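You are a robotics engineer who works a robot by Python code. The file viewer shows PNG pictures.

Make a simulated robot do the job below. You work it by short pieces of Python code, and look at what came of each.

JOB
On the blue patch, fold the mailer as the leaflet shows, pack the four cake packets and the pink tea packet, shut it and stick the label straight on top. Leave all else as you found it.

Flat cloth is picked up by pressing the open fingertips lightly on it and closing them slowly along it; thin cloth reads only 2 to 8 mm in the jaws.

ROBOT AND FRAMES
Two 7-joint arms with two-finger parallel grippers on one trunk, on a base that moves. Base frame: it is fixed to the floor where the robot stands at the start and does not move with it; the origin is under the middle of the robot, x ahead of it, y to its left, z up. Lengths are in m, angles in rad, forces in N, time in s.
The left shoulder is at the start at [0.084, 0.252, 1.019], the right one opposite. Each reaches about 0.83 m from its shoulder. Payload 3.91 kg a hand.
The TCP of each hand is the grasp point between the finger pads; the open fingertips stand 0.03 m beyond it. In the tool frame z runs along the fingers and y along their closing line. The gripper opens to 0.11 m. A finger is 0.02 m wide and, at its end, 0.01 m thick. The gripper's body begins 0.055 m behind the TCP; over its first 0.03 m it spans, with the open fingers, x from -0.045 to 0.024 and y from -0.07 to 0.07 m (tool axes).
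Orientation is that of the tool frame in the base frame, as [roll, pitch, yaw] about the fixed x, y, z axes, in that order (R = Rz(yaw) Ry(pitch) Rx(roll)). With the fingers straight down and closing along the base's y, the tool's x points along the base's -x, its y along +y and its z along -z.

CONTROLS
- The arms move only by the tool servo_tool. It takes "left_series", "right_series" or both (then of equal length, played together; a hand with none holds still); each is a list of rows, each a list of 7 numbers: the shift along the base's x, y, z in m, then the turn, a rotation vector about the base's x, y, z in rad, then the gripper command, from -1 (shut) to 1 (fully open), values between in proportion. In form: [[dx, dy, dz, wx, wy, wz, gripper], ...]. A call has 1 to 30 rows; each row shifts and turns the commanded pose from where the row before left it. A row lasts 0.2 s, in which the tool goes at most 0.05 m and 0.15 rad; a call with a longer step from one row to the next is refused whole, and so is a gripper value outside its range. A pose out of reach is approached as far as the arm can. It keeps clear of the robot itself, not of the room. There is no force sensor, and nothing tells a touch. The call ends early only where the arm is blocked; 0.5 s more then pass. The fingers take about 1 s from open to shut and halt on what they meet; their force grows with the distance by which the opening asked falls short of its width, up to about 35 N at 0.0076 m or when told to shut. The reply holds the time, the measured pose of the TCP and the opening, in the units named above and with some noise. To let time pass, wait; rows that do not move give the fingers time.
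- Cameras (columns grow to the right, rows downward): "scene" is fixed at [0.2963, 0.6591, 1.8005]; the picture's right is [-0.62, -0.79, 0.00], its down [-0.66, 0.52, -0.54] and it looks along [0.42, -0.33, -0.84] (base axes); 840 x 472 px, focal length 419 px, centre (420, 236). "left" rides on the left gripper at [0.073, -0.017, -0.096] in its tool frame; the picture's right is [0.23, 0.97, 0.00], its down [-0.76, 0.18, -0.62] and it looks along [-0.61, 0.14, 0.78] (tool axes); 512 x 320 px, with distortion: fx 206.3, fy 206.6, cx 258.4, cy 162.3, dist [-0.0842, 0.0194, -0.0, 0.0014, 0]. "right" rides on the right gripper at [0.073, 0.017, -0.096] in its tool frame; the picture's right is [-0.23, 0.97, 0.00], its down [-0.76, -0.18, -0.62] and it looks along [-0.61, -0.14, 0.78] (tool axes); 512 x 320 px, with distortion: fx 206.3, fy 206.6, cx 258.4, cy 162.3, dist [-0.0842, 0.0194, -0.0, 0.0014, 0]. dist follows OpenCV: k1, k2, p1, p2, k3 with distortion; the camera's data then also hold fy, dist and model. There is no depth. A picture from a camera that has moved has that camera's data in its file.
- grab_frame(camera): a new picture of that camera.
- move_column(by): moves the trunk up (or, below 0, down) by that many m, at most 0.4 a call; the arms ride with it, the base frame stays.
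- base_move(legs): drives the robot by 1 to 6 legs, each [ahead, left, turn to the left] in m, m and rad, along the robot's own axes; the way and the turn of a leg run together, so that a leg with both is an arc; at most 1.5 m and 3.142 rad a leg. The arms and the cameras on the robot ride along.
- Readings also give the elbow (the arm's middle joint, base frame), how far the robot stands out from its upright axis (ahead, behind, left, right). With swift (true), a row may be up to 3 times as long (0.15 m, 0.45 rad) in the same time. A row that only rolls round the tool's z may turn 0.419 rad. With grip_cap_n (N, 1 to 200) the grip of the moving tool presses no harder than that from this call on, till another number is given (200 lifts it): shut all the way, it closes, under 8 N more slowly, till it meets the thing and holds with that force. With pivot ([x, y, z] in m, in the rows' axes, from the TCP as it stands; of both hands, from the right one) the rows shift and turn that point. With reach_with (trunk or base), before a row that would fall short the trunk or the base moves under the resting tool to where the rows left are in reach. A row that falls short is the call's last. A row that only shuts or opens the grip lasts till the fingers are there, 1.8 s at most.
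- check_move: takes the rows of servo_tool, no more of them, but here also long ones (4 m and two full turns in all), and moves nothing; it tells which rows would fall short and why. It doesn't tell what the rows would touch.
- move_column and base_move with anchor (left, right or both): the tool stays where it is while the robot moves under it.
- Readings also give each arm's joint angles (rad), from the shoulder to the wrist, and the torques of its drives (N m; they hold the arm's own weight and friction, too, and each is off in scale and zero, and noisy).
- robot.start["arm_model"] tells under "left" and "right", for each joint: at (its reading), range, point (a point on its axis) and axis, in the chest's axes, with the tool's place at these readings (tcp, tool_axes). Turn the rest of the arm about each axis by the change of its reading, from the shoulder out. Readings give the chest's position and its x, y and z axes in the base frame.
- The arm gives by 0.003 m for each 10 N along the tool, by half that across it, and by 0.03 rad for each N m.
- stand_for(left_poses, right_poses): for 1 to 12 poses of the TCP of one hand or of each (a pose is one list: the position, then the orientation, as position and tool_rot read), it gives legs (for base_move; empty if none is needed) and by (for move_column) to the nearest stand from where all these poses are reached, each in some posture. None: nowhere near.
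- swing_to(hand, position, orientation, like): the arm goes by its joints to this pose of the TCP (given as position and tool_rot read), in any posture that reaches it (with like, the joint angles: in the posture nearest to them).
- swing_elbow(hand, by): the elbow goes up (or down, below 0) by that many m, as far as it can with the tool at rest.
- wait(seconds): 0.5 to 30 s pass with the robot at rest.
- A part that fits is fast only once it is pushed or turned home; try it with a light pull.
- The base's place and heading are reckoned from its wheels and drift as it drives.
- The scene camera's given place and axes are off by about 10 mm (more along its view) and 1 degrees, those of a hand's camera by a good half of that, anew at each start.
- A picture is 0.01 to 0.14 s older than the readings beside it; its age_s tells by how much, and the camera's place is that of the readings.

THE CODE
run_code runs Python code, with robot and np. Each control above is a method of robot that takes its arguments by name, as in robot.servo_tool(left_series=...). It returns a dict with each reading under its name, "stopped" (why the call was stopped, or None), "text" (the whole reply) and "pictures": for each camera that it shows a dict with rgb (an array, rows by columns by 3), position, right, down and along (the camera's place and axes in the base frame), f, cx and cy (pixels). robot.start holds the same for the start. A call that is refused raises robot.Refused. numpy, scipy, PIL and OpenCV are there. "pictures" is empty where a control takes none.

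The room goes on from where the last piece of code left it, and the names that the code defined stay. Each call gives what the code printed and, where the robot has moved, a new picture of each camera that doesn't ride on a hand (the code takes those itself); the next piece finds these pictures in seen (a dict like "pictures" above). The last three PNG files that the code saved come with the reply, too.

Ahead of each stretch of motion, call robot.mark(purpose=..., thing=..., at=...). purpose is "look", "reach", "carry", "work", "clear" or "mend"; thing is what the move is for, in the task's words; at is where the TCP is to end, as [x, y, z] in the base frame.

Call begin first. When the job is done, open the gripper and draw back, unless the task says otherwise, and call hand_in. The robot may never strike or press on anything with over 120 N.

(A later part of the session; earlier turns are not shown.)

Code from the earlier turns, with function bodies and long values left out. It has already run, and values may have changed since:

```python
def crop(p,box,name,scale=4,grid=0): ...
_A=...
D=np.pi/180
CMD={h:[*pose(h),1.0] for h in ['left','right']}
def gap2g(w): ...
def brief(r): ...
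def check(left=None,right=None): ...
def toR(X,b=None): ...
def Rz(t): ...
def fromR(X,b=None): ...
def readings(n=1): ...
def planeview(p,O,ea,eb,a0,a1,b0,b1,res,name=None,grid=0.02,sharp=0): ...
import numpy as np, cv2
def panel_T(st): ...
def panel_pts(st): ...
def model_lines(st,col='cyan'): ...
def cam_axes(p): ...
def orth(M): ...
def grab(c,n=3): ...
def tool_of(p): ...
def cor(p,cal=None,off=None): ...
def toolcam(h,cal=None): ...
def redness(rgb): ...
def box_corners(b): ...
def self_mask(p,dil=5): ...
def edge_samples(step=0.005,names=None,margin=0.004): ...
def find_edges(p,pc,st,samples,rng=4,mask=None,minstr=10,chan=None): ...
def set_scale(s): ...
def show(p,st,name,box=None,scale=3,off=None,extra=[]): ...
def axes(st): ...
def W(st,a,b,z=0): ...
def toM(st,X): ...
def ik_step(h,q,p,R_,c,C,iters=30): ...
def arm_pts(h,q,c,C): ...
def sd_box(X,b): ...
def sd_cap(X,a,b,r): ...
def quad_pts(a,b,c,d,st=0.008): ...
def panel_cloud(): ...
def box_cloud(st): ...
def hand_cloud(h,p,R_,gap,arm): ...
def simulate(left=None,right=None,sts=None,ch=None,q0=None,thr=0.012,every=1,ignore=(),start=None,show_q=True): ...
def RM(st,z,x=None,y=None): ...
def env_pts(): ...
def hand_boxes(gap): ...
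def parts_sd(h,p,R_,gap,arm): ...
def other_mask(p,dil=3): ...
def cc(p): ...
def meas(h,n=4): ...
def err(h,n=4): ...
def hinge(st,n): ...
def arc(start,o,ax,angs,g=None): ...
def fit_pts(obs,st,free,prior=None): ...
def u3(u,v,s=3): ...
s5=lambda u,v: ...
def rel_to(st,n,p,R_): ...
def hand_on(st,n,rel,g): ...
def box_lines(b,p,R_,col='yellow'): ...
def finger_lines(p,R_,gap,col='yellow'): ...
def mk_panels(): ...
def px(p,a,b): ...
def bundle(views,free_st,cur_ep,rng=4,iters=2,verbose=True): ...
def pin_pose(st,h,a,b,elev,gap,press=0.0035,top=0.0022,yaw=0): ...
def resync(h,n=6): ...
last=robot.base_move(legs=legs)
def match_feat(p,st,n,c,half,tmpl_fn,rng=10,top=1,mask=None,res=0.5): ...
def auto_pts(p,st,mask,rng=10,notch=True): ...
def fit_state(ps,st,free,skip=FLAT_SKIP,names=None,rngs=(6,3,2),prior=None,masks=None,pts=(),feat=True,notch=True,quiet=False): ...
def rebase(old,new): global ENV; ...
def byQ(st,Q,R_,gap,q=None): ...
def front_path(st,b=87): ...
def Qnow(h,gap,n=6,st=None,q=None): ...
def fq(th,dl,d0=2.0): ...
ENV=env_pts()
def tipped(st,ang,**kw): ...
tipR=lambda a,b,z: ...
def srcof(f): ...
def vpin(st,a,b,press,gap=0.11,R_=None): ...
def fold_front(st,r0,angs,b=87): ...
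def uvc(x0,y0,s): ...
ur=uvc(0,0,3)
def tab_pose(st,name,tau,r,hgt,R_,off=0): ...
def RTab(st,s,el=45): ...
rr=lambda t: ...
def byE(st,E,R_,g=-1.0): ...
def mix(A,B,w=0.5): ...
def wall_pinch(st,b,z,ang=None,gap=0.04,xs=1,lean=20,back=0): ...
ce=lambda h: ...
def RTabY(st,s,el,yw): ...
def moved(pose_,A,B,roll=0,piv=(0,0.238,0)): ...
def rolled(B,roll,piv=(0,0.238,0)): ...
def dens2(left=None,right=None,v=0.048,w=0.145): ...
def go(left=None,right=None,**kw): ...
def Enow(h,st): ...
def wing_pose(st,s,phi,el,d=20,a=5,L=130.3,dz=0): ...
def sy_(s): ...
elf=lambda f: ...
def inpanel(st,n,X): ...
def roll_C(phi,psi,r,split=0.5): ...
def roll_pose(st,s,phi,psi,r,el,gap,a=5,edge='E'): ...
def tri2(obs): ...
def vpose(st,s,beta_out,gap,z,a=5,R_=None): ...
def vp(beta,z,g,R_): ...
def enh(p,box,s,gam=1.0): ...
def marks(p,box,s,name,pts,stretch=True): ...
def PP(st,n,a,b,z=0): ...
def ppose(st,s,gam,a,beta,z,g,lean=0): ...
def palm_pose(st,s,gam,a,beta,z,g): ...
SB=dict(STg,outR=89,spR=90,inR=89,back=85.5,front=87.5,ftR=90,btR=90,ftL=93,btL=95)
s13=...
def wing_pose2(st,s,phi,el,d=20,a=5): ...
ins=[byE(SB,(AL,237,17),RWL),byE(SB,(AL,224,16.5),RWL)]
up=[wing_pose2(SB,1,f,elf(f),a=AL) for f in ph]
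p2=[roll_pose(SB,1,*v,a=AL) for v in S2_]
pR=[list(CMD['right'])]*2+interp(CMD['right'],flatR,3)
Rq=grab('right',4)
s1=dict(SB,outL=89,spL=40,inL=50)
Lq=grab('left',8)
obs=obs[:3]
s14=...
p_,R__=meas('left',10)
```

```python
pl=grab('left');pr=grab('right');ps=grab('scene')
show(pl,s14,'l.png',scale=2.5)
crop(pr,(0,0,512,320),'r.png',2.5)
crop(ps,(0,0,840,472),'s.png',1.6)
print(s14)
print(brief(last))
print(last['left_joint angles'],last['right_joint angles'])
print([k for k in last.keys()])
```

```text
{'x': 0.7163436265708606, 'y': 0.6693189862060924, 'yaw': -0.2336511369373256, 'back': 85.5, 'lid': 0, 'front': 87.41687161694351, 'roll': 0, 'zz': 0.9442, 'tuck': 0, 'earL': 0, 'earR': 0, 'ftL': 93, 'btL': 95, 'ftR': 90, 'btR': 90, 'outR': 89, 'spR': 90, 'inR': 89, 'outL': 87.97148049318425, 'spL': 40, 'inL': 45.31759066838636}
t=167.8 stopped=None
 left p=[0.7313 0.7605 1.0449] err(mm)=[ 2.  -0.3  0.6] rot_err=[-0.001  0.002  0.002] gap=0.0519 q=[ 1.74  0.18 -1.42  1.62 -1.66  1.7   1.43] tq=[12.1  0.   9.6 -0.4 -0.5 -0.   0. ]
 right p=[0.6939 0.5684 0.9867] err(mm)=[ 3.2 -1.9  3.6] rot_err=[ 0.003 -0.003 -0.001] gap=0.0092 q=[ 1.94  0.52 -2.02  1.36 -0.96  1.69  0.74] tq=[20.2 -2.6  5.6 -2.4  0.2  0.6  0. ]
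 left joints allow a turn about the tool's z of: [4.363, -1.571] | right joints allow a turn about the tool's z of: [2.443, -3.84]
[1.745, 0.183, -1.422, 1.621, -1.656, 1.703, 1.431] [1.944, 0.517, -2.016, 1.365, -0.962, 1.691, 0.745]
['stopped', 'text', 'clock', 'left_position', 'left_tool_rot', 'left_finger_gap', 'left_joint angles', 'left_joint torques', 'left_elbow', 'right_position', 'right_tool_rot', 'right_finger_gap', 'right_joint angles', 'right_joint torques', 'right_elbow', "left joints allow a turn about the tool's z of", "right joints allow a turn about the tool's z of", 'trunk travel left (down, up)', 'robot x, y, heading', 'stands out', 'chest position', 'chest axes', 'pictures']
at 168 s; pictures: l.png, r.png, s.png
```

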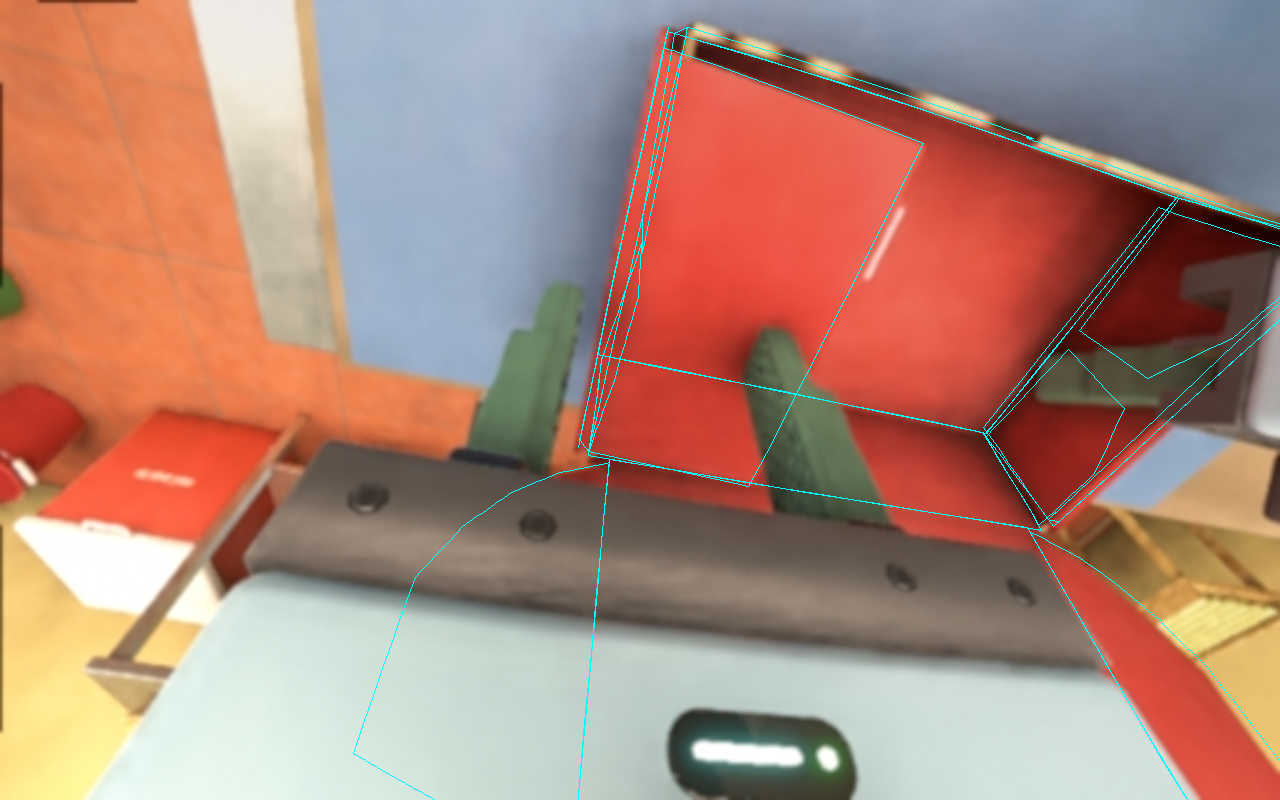

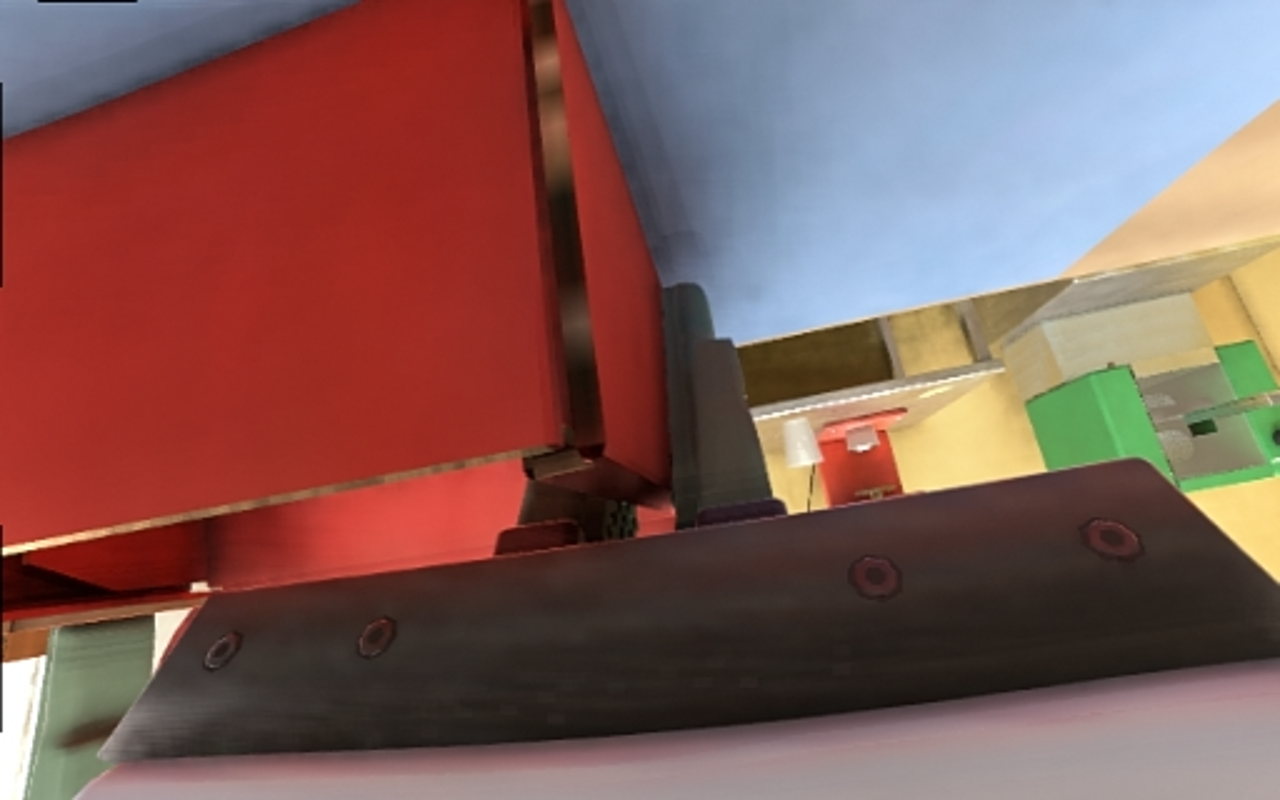

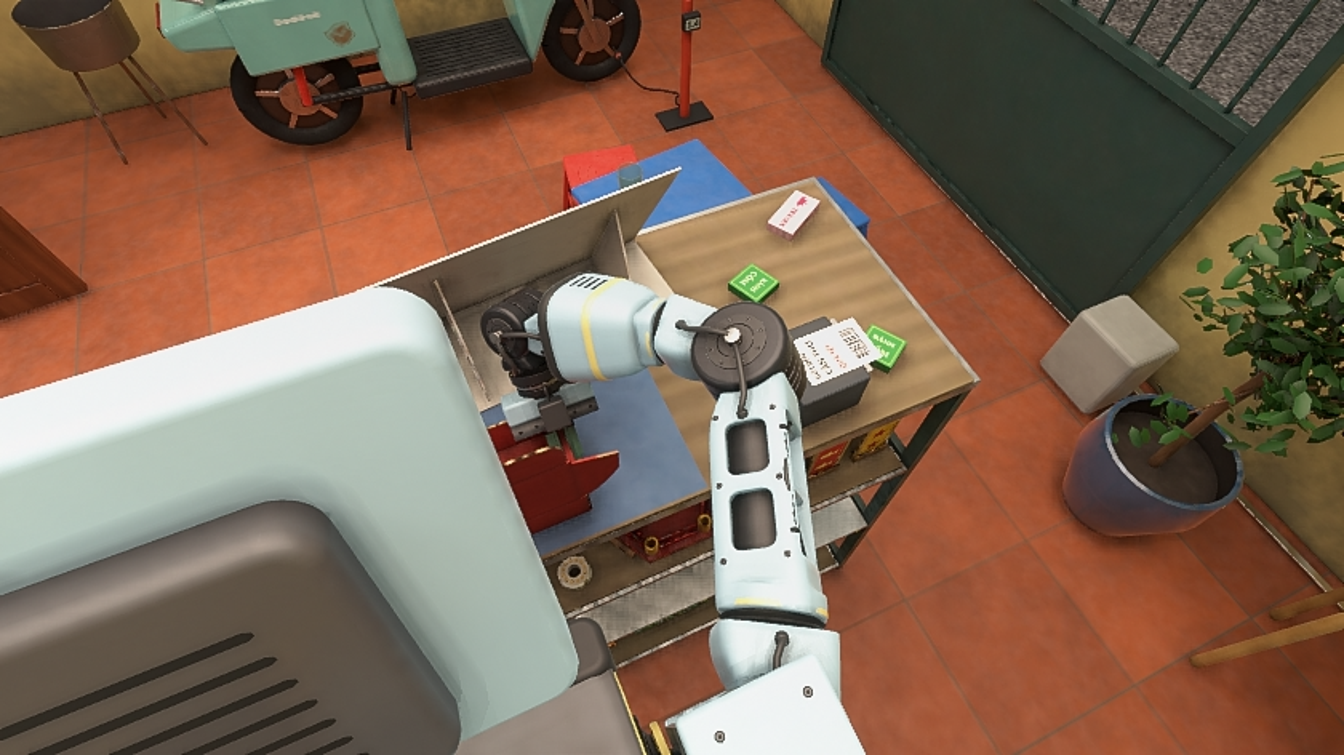

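```python
def cpose(st,psi,r,gam,a_tip,bo,dz=-2.5,phi=89):
    bc,zc=roll_C(phi,psi,r); gap=bo-bc
    return ppose(st,1,gam,a_tip,(bo+bc)/2,zc+7*np.sin(gam*D)+dz,gap2g(gap/1000))
wp=[(88,42,5,-13,116),(94,45,11,-19,115),(104,47,17,-23,114),(116,48,22,-22,113),(128,48,27,-20,112.5),(140,48,31,-19,112),(152,47.5,35,-19,112),(164,46.5,38,-19,111.5)]
PL=[cpose(s14,*w) for w in wp]
for w,p in zip(wp,PL): print(w,np.round(roll_C(89,w[0],w[1]),1),np.round(toM(s14,p[0]+p[1]@np.array([0,0,.03]))*1000,1),round((p[2]+1)*55,1))
print(np.round(toM(s14,CMD['left'][0]+CMD['left'][1]@np.array([0,0,.03]))*1000,1))
PP_=PL+[ppose(s14,1,39.5,-19,105.6,19,gap2g(0.0115)),ppose(s14,1,39.5,-19,105.6,9,gap2g(0.0115)),palm_pose(s14,1,42,53.6,105.6,52,gap2g(0.007)),palm_pose(s14,1,45.7,53.6,105.6,52,gap2g(0.007))]
l,_=dens2(PP_)
simulate(l,None,None,thr=0.04)
print(check(l))
print(ENV.keys())
```

```text
(88, 42, 5, -13, 116) [62.6 72.5] [-13.   89.3  70.6] 53.4
(94, 45, 11, -19, 115) [59.2 67.7] [-19.   87.1  66.5] 55.8
(104, 47, 17, -23, 114) [57.8 59. ] [-23.   85.9  58.6] 56.2
(116, 48, 22, -22, 113) [59.5 48.7] [-22.   86.2  48.8] 53.5
(128, 48, 27, -20, 112.5) [64.1 39.4] [-20.   88.3  40.1] 48.4
(140, 48, 31, -19, 112) [70.5 31.3] [-19.   91.3  32.4] 41.5
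(152, 47.5, 35, -19, 112) [78.6 25.1] [-19.   95.3  26.7] 33.4
(164, 46.5, 38, -19, 111.5) [87.8 21.3] [-19.   99.7  23.2] 23.7
[-8.6 92.  70.1]
   ('left', 'cam', 'table') 20.8 mm @11
   ('left', 'fingers', 'table') 0.9 mm @10
   ('right', 'fingers', 'table') 8.8 mm @0
left q end [ 1.6  -0.04 -1.5   0.8  -1.17  1.97  0.95] margin [1.23 0.36 1.06 0.77 1.27 0.03 1.61] elbow [-0.09   0.455  0.204]
every row is in reach
dict_keys(['table', 'stand', 'printer'])
at 168 s; pictures: scene
```

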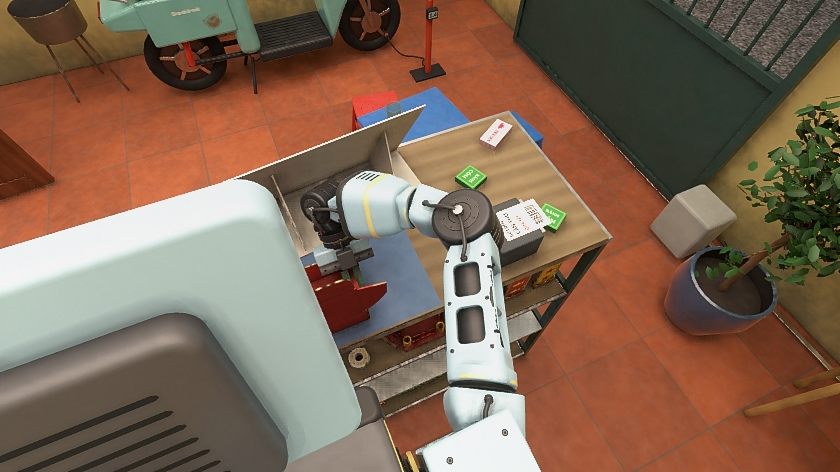

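```python
fin=[ppose(s14,1,39.5,-19,105.6,z,gap2g(0.0115)) for z in (19,14,9,4)]+[palm_pose(s14,1,g_,53.6,105.6,z,gap2g(0.007)) for g_,z in [(40.7,48.5),(42,45.5),(43.2,42.5),(44.5,40),(45.7,37.5)]]
l,_=dens2(PL+fin)
print(check(l))
for k in (4,8,9,12,17):
    simulate(l[:k],None,None,thr=-1)
print(_A['left']['rng'])
print(last['trunk travel left (down, up)'],last['chest position'],last['chest axes'])
```

```text
every row is in reach
left q end [ 1.66  0.09 -1.39  1.3  -1.42  1.81  1.25] margin [1.23 0.49 1.16 0.95 1.27 0.19 1.61] elbow [-0.083  0.499  0.226]
left q end [ 1.6   0.   -1.4   0.97 -1.31  1.94  1.05] margin [1.23 0.41 1.16 0.93 1.27 0.06 1.61] elbow [-0.089  0.472  0.205]
left q end [ 1.59  0.01 -1.4   0.95 -1.3   1.96  1.03] margin [1.23 0.41 1.16 0.91 1.27 0.05 1.61] elbow [-0.089  0.473  0.202]
left q end [ 1.57  0.   -1.41  0.92 -1.32  1.94  1.01] margin [1.23 0.4  1.16 0.89 1.27 0.05 1.61] elbow [-0.091  0.47   0.195]
left q end [ 1.54 -0.06 -1.41  0.77 -1.29  2.    0.93] margin [1.23 0.34 1.15 0.74 1.27 0.01 1.61] elbow [-0.095  0.45   0.188]
[[-1.1519  2.9671]
 [-0.4014  2.5656]
 [-2.5656  2.5656]
 [ 0.0349  2.5133]
 [-2.8623  2.8623]
 [-2.0071  2.0071]
 [-3.002   3.002 ]]
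[-0.478, 0.036] [0.3214, 0.8733, 1.23] [[0.9375, -0.2231, -0.2671], [0.2315, 0.9728, 0.0], [0.2598, -0.0619, 0.9637]]
at 168 s; pictures: scene
```

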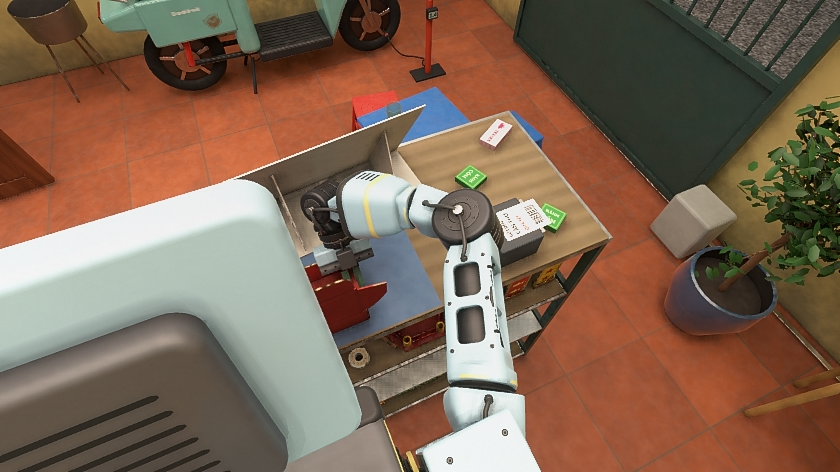

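```python
def cpose2(st,psi,r,gam,a_tip,gap,dz=-2.5,phi=89):
    bc,zc=roll_C(phi,psi,r)
    return ppose(st,1,gam,a_tip,bc+gap/2,zc+7*np.sin(gam*D)+dz,gap2g(gap/1000))
PA=[cpose2(s14,*w) for w in [(88,42.5,5,-13,55.5),(94,45,11,-19,55.5),(104,47,17,-23,55.5),(116,49,22,-22,55.5)]]
robot.mark(purpose='work',thing='mailer: left inner side wall',at=[float(v) for v in PA[-1][0]])
go(PA)
pl=grab('left');pr=grab('right')
show(pl,dict(s14,spL=55,inL=61),'l.png',scale=2.5)
crop(pl,(0,0,512,320),'l0.png',2.5)
print(err('left',8),err('right',8))
```

```text
t=169.1 stopped=None
 left p=[0.7261 0.7545 1.0222] err(mm)=[ 0.2 -1.3  1.8] rot_err=[-0.005  0.005  0.001] gap=0.0553 q=[ 1.7   0.1  -1.45  1.3  -1.36  1.77  1.24] tq=[12.2 -0.5  8.7  1.2  0.3 -0.1  0. ]
 right p=[0.6909 0.5691 0.9859] err(mm)=[ 0.2 -1.2  2.8] rot_err=[ 0.006 -0.002  0.004] gap=0.0092 q=[ 1.96  0.51 -2.04  1.36 -0.95  1.68  0.73] tq=[20.1 -3.4  6.  -3.   0.4  0.5  0. ]
 left joints allow a turn about the tool's z of: [4.189, -1.745]
(array([ 1.4448, -0.8318,  2.6467]), array([-0.0017,  0.0046,  0.0008])) (array([ 1.3493, -0.9044,  2.8512]), array([ 0.0061, -0.0023,  0.0028]))
at 169 s; pictures: scene, l.png, l0.png
```

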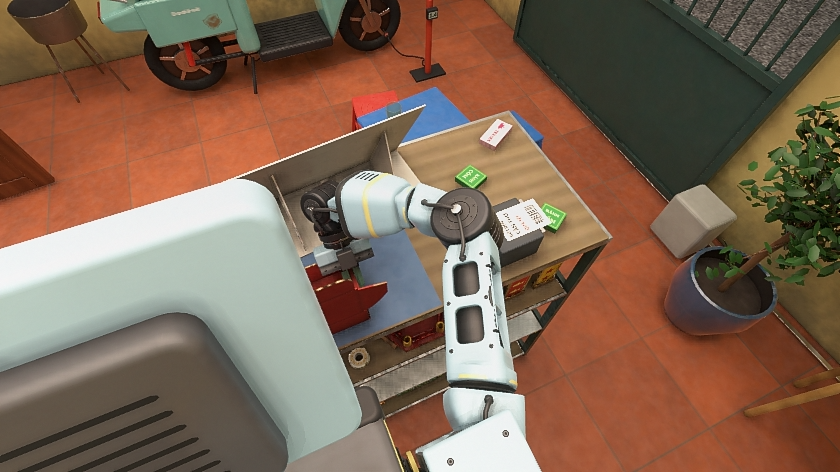

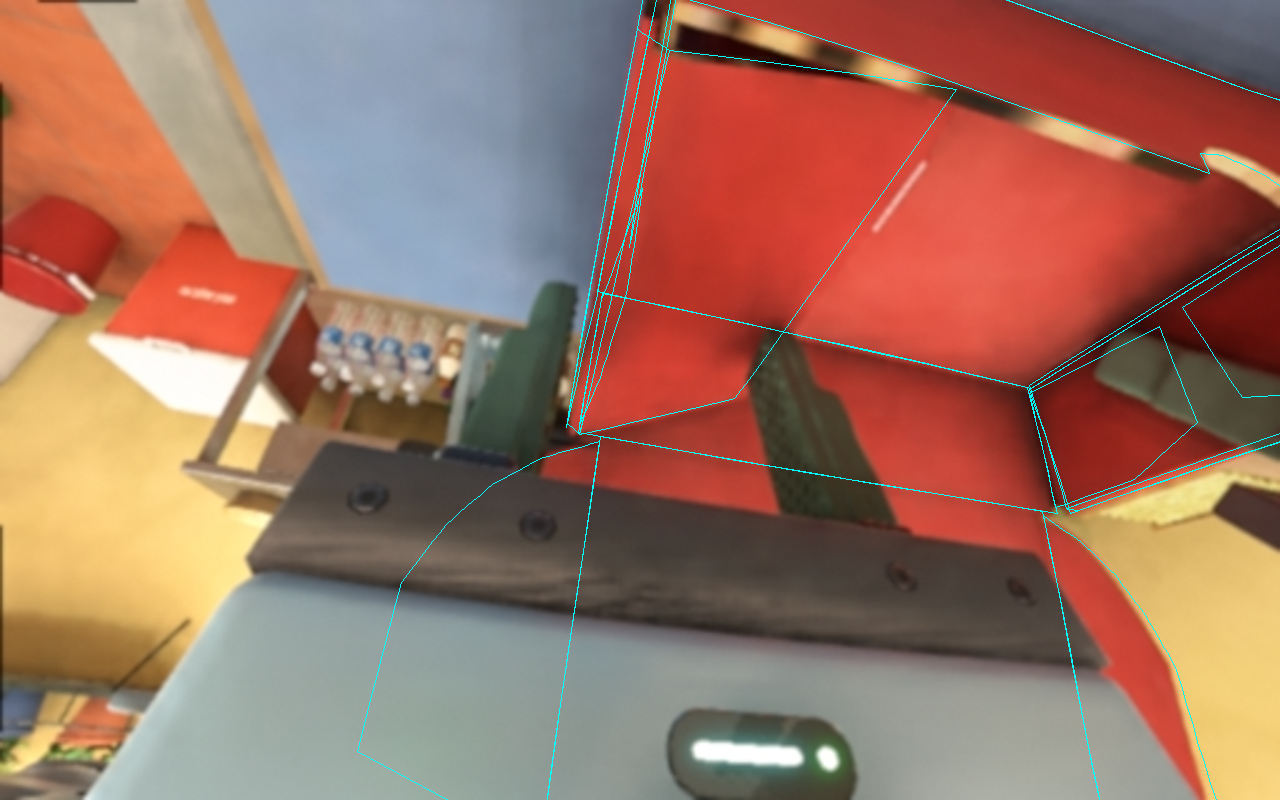

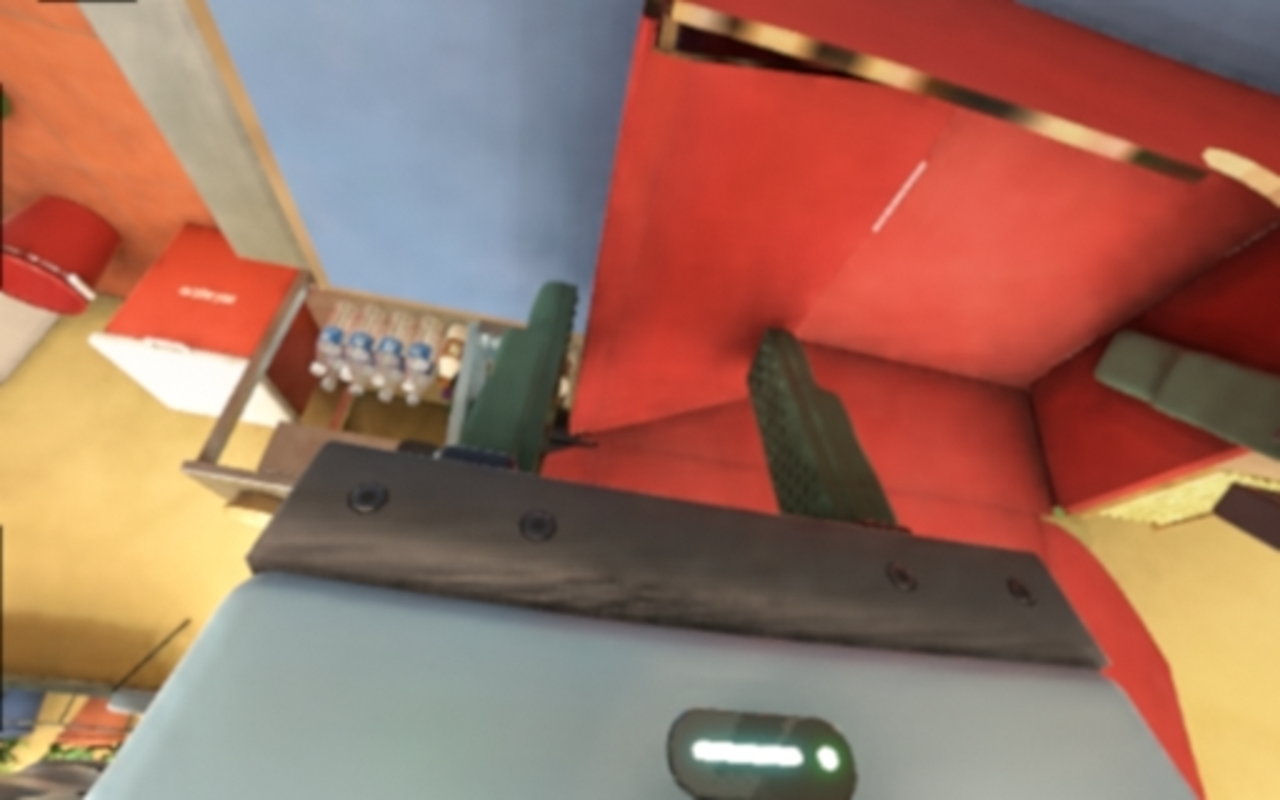

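```python
PB=[cpose(s14,*w) for w in [(128,48.5,27,-20,113),(140,48,31,-19,112),(152,47,35,-19,111)]]+[cpose(s14,164,45,38,-19,110,dz=-1)]
for p in PB: print(np.round(toM(s14,p[0]+p[1]@np.array([0,0,.03]))*1000,1),round((p[2]+1)*55,1))
go(PB)
pl=grab('left');pr=grab('right')
show(pl,dict(s14,spL=65,inL=95),'l.png',scale=2.5)
crop(pl,(0,0,512,320),'l0.png',2.5)
print(err('left',8),err('right',8))
```

```text
[-20.   88.4  39.8] 49.3
[-19.   91.3  32.4] 41.5
[-19.   94.9  27.1] 32.1
[-19.   99.1  26.1] 21.7
t=170.4 stopped=None
 left p=[0.7392 0.7662 0.9992] err(mm)=[0.4 0.3 5.3] rot_err=[-0.007  0.005  0.001] gap=0.0227 q=[ 1.68  0.02 -1.55  0.98 -1.14  1.86  1.02] tq=[11.4 -0.7  4.7  0.3 -0.4  0.1 -0. ]
 right p=[0.6908 0.5691 0.9864] err(mm)=[ 0.1 -1.2  3.3] rot_err=[ 0.005 -0.002 -0.008] gap=0.0092 q=[ 1.96  0.51 -2.04  1.36 -0.95  1.68  0.74] tq=[19.2 -2.9  6.4 -2.2  0.6  0.2 -0.1]
 left joints allow a turn about the tool's z of: [4.014, -2.094]
(array([-0.0672,  1.7097,  5.444 ]), array([-0.0071,  0.0054,  0.0013])) (array([ 1.9893, -1.139 ,  2.7863]), array([ 0.0044, -0.0022, -0.0029]))
at 170 s; pictures: scene, l.png, l0.png
```

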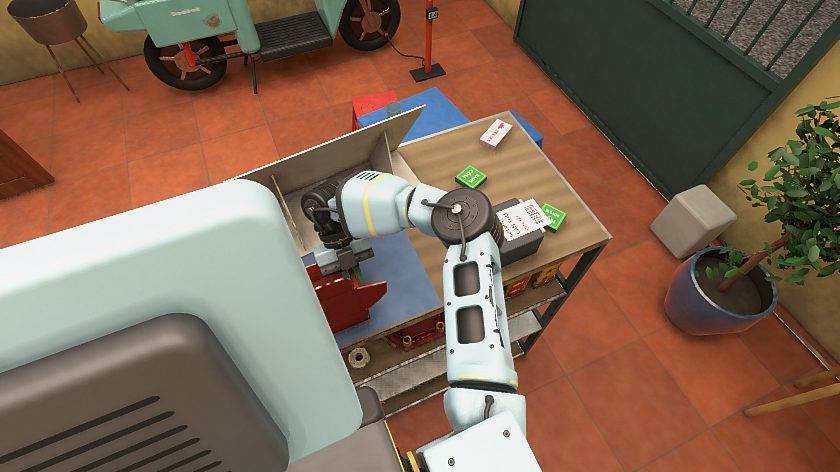

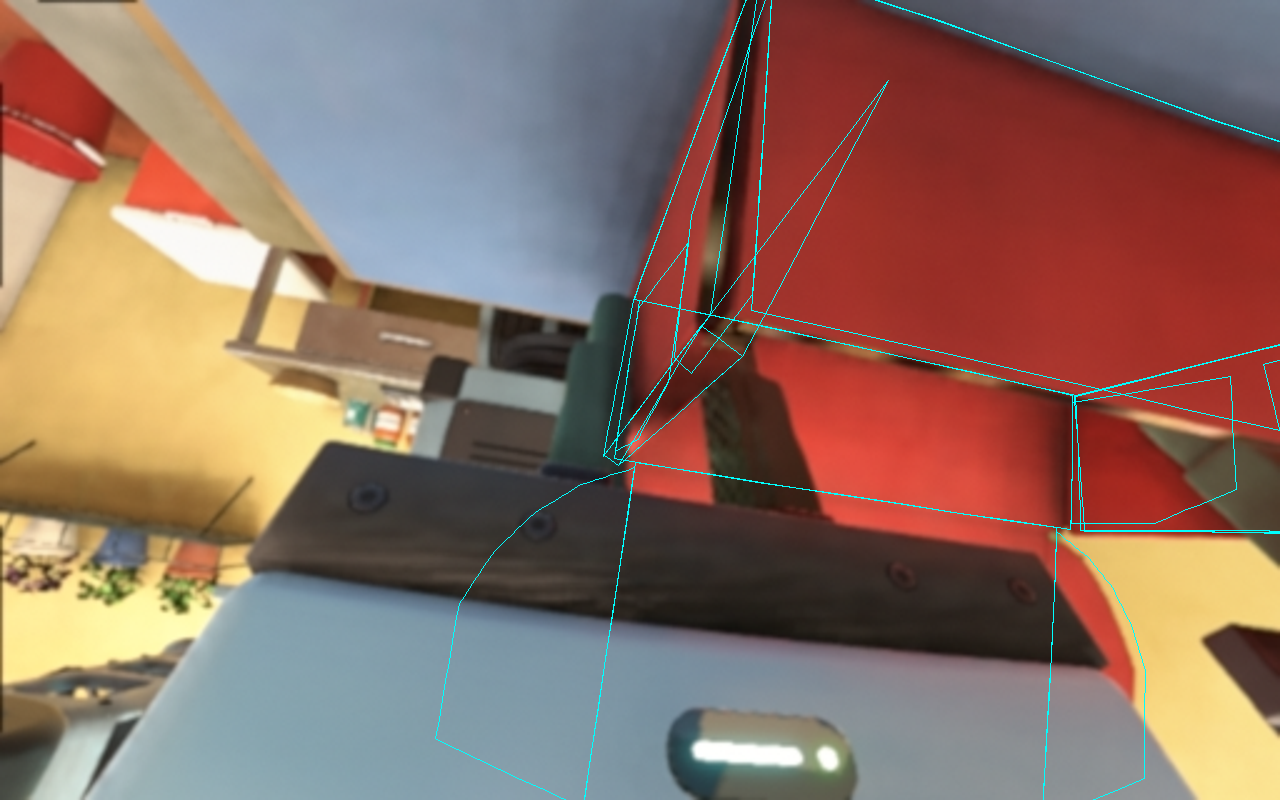

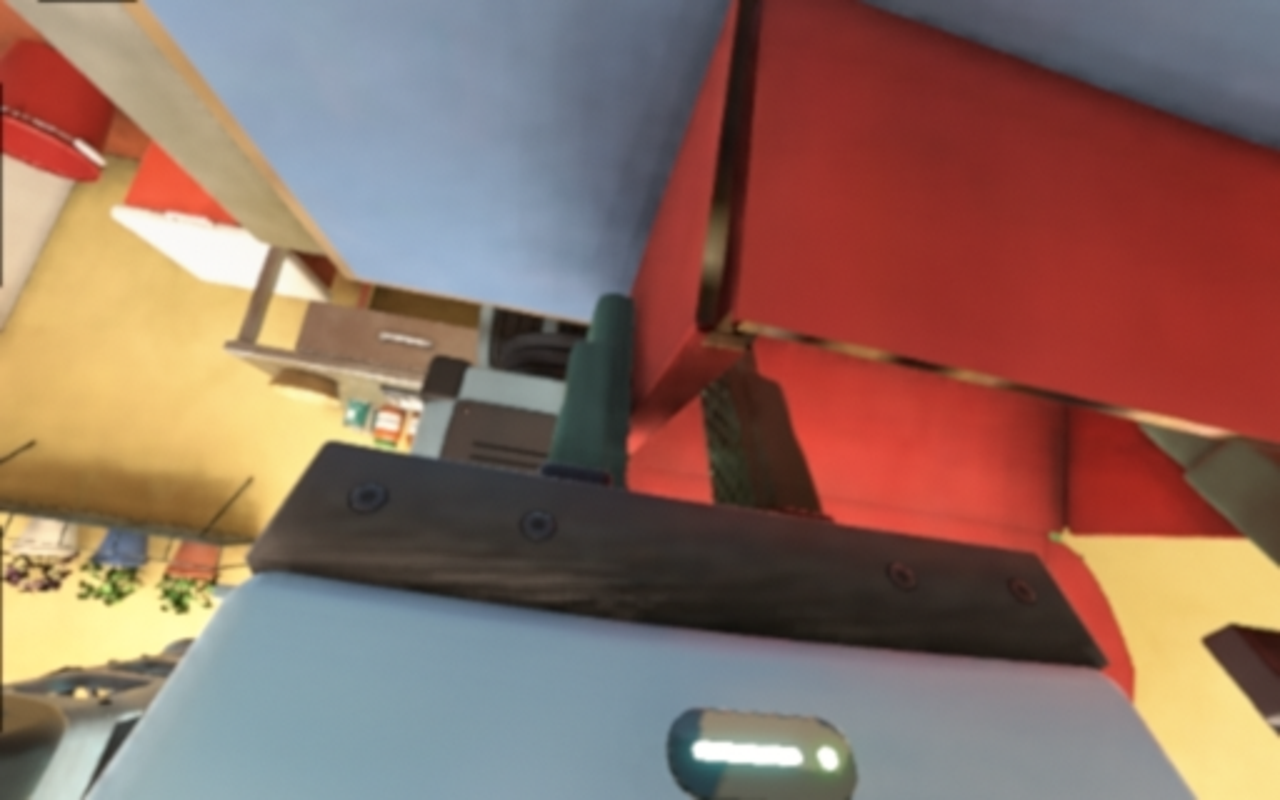

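```python
BL=104.0
PC=[ppose(s14,1,39,-19,101.6,25.5,gap2g(0.0160)),ppose(s14,1,39.5,-19.5,BL,24,gap2g(0.0110)),ppose(s14,1,39.5,-19.5,BL,20,gap2g(0.0110)),ppose(s14,1,39.5,-19.5,BL,16,gap2g(0.0110))]
go(PC)
pl=grab('left');pr=grab('right')
show(pl,dict(s14,spL=70,inL=110),'l.png',scale=2.5)
crop(pl,(200,60,360,220),'l0.png',6)
crop(pr,(0,160,160,320),'r0.png',6)
print(err('left',8),err('right',8))
```

```text
t=171.6 stopped=None
 left p=[0.7406 0.7688 0.9996] err(mm)=[ 0.6 -1.8 16.3] rot_err=[-0.022  0.016  0.001] gap=0.0161 q=[ 1.69  0.01 -1.57  0.94 -1.1   1.87  0.98] tq=[ 4.7  1.4 -4.7 -1.8 -5.3 -1.3  0.2]
 right p=[0.6934 0.5683 0.9852] err(mm)=[ 2.7 -2.   2.1] rot_err=[ 0.009 -0.004 -0.006] gap=0.0092 q=[ 1.95  0.51 -2.04  1.35 -0.94  1.68  0.73] tq=[20.3 -2.5  5.8 -0.9  0.5  0.9 -0. ]
 left joints allow a turn about the tool's z of: [4.014, -2.094]
(array([ 1.4244, -3.1916, 16.8872]), array([-0.0213,  0.0184,  0.0006])) (array([ 0.9682, -0.2393,  3.3744]), array([ 0.0093, -0.0024, -0.0069]))
at 172 s; pictures: scene, l.png, l0.png, r0.png
```

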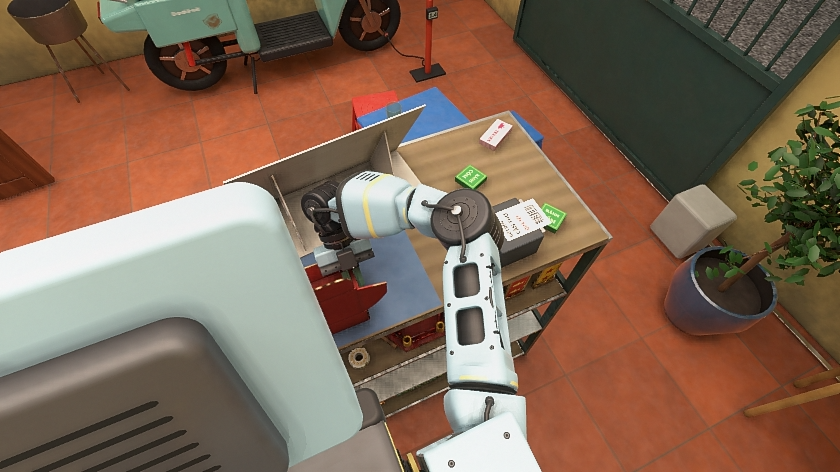

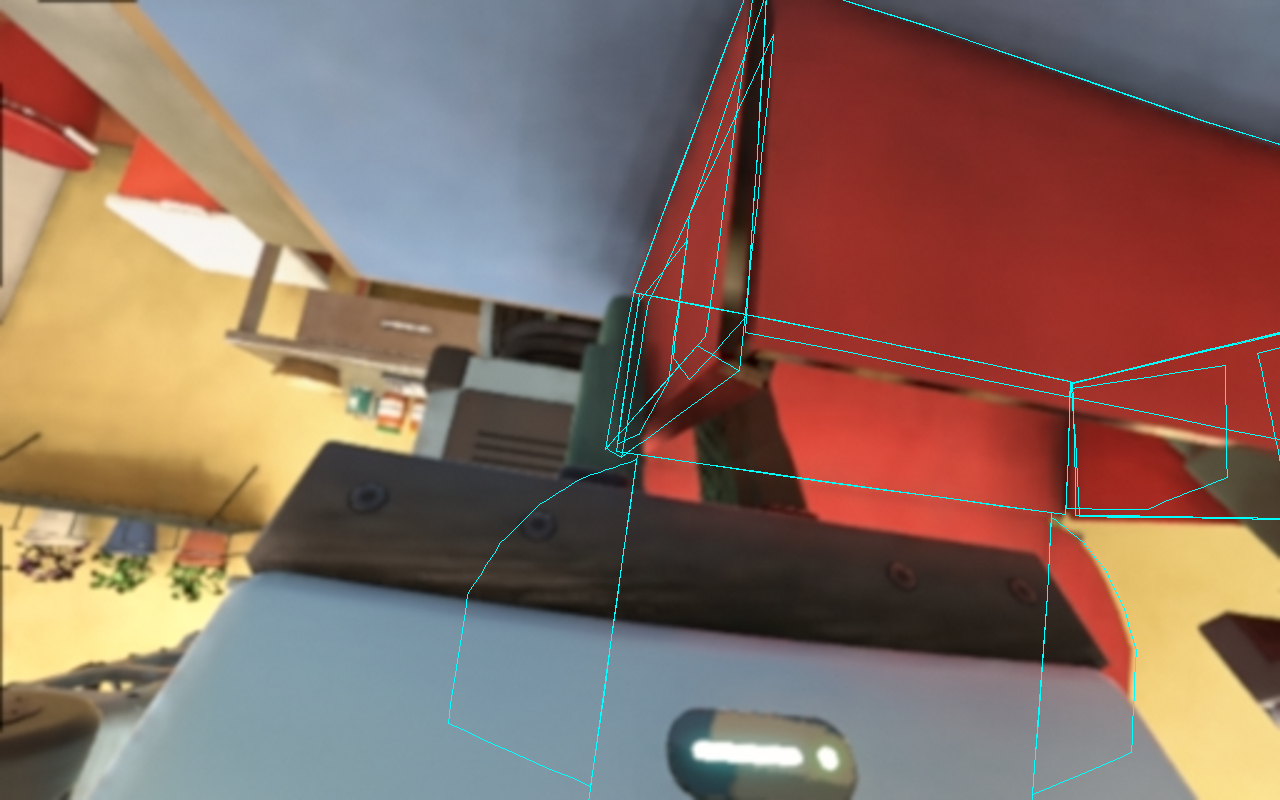

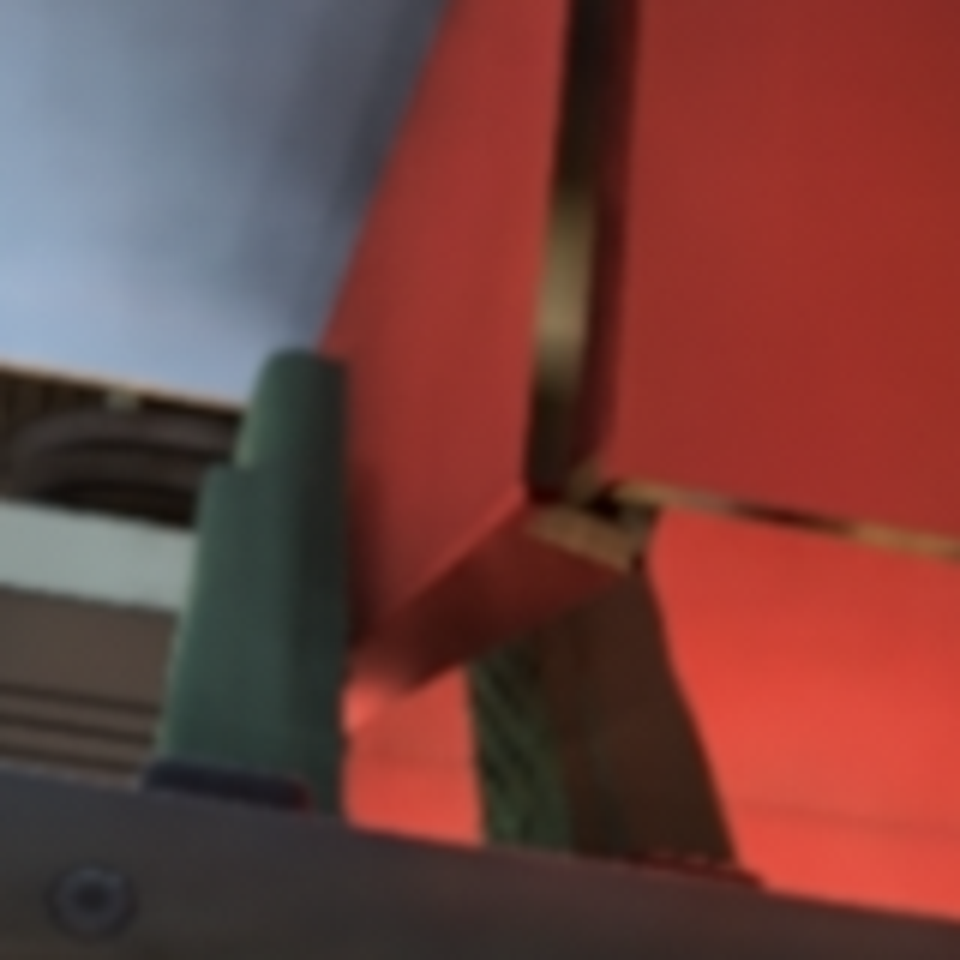

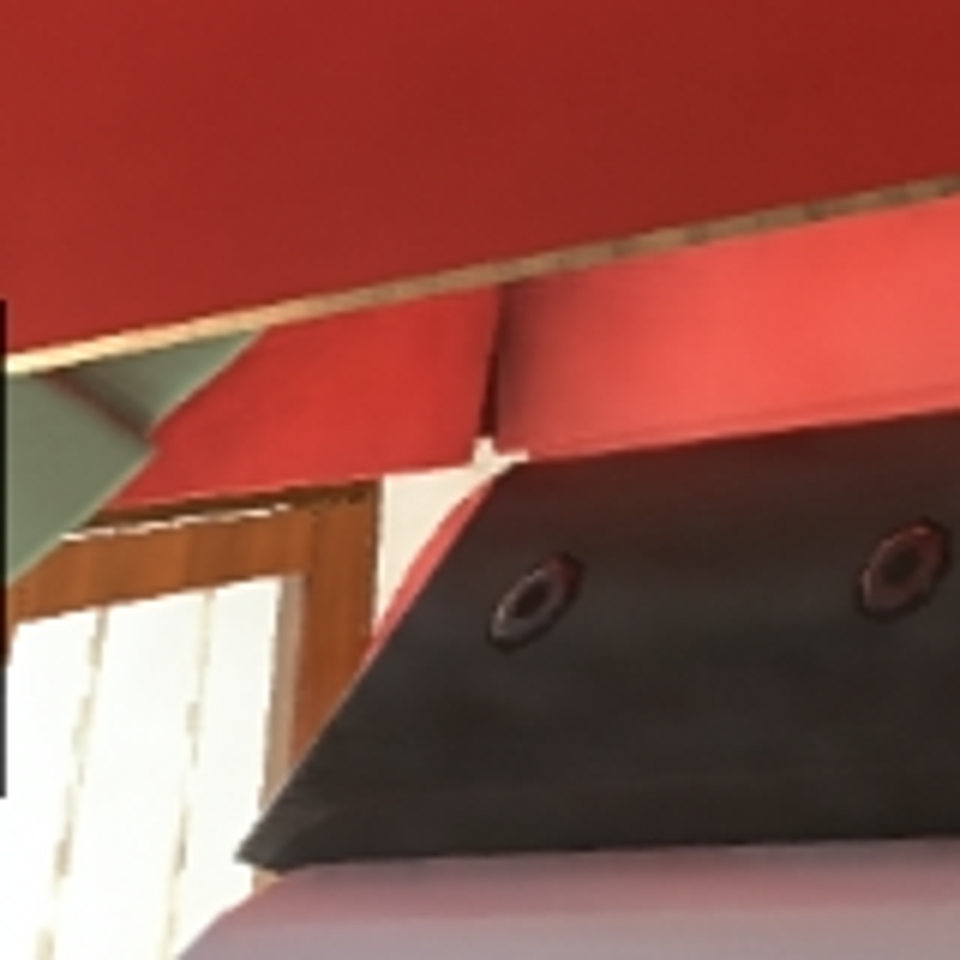

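```python
PD=[ppose(s14,1,39.5,-19.5,BL,24,gap2g(0.0110)),ppose(s14,1,39.5,-19.5,BL,29,gap2g(0.0110)),ppose(s14,1,39.5,-19.5,BL,30,gap2g(0.0060)),ppose(s14,1,39.5,-19.5,BL,30,gap2g(0.0060))]
go(PD)
pl=grab('left');pr=grab('right')
show(pl,dict(s14,spL=70,inL=110),'l.png',scale=2.5)
crop(pl,(200,60,360,220),'l0.png',6)
crop(pr,(0,160,160,320),'r0.png',6)
print(err('left',8),err('right',8))
```

```text
t=173.0 stopped=None
 left p=[0.7417 0.771  0.9993] err(mm)=[1.7 0.4 2. ] rot_err=[-0.008  0.011  0.002] gap=0.0091 q=[ 1.69  0.02 -1.58  0.96 -1.1   1.88  1.  ] tq=[13.1 -1.6  6.5  0.6 -0.1 -0.2  0.2]
 right p=[0.6928 0.5675 0.9867] err(mm)=[ 2.1 -2.8  3.6] rot_err=[ 0.004 -0.002 -0.003] gap=0.0092 q=[ 1.96  0.51 -2.04  1.36 -0.95  1.68  0.74] tq=[20.1 -2.5  6.5 -2.1  0.5  0.3 -0.1]
 left joints allow a turn about the tool's z of: [4.014, -2.094]
(array([1.9779, 0.0321, 2.5783]), array([-0.0071,  0.012 ,  0.0019])) (array([ 2.8197, -1.9409,  2.3558]), array([ 0.0016, -0.0014, -0.0019]))
at 173 s; pictures: scene, l.png, l0.png, r0.png
```

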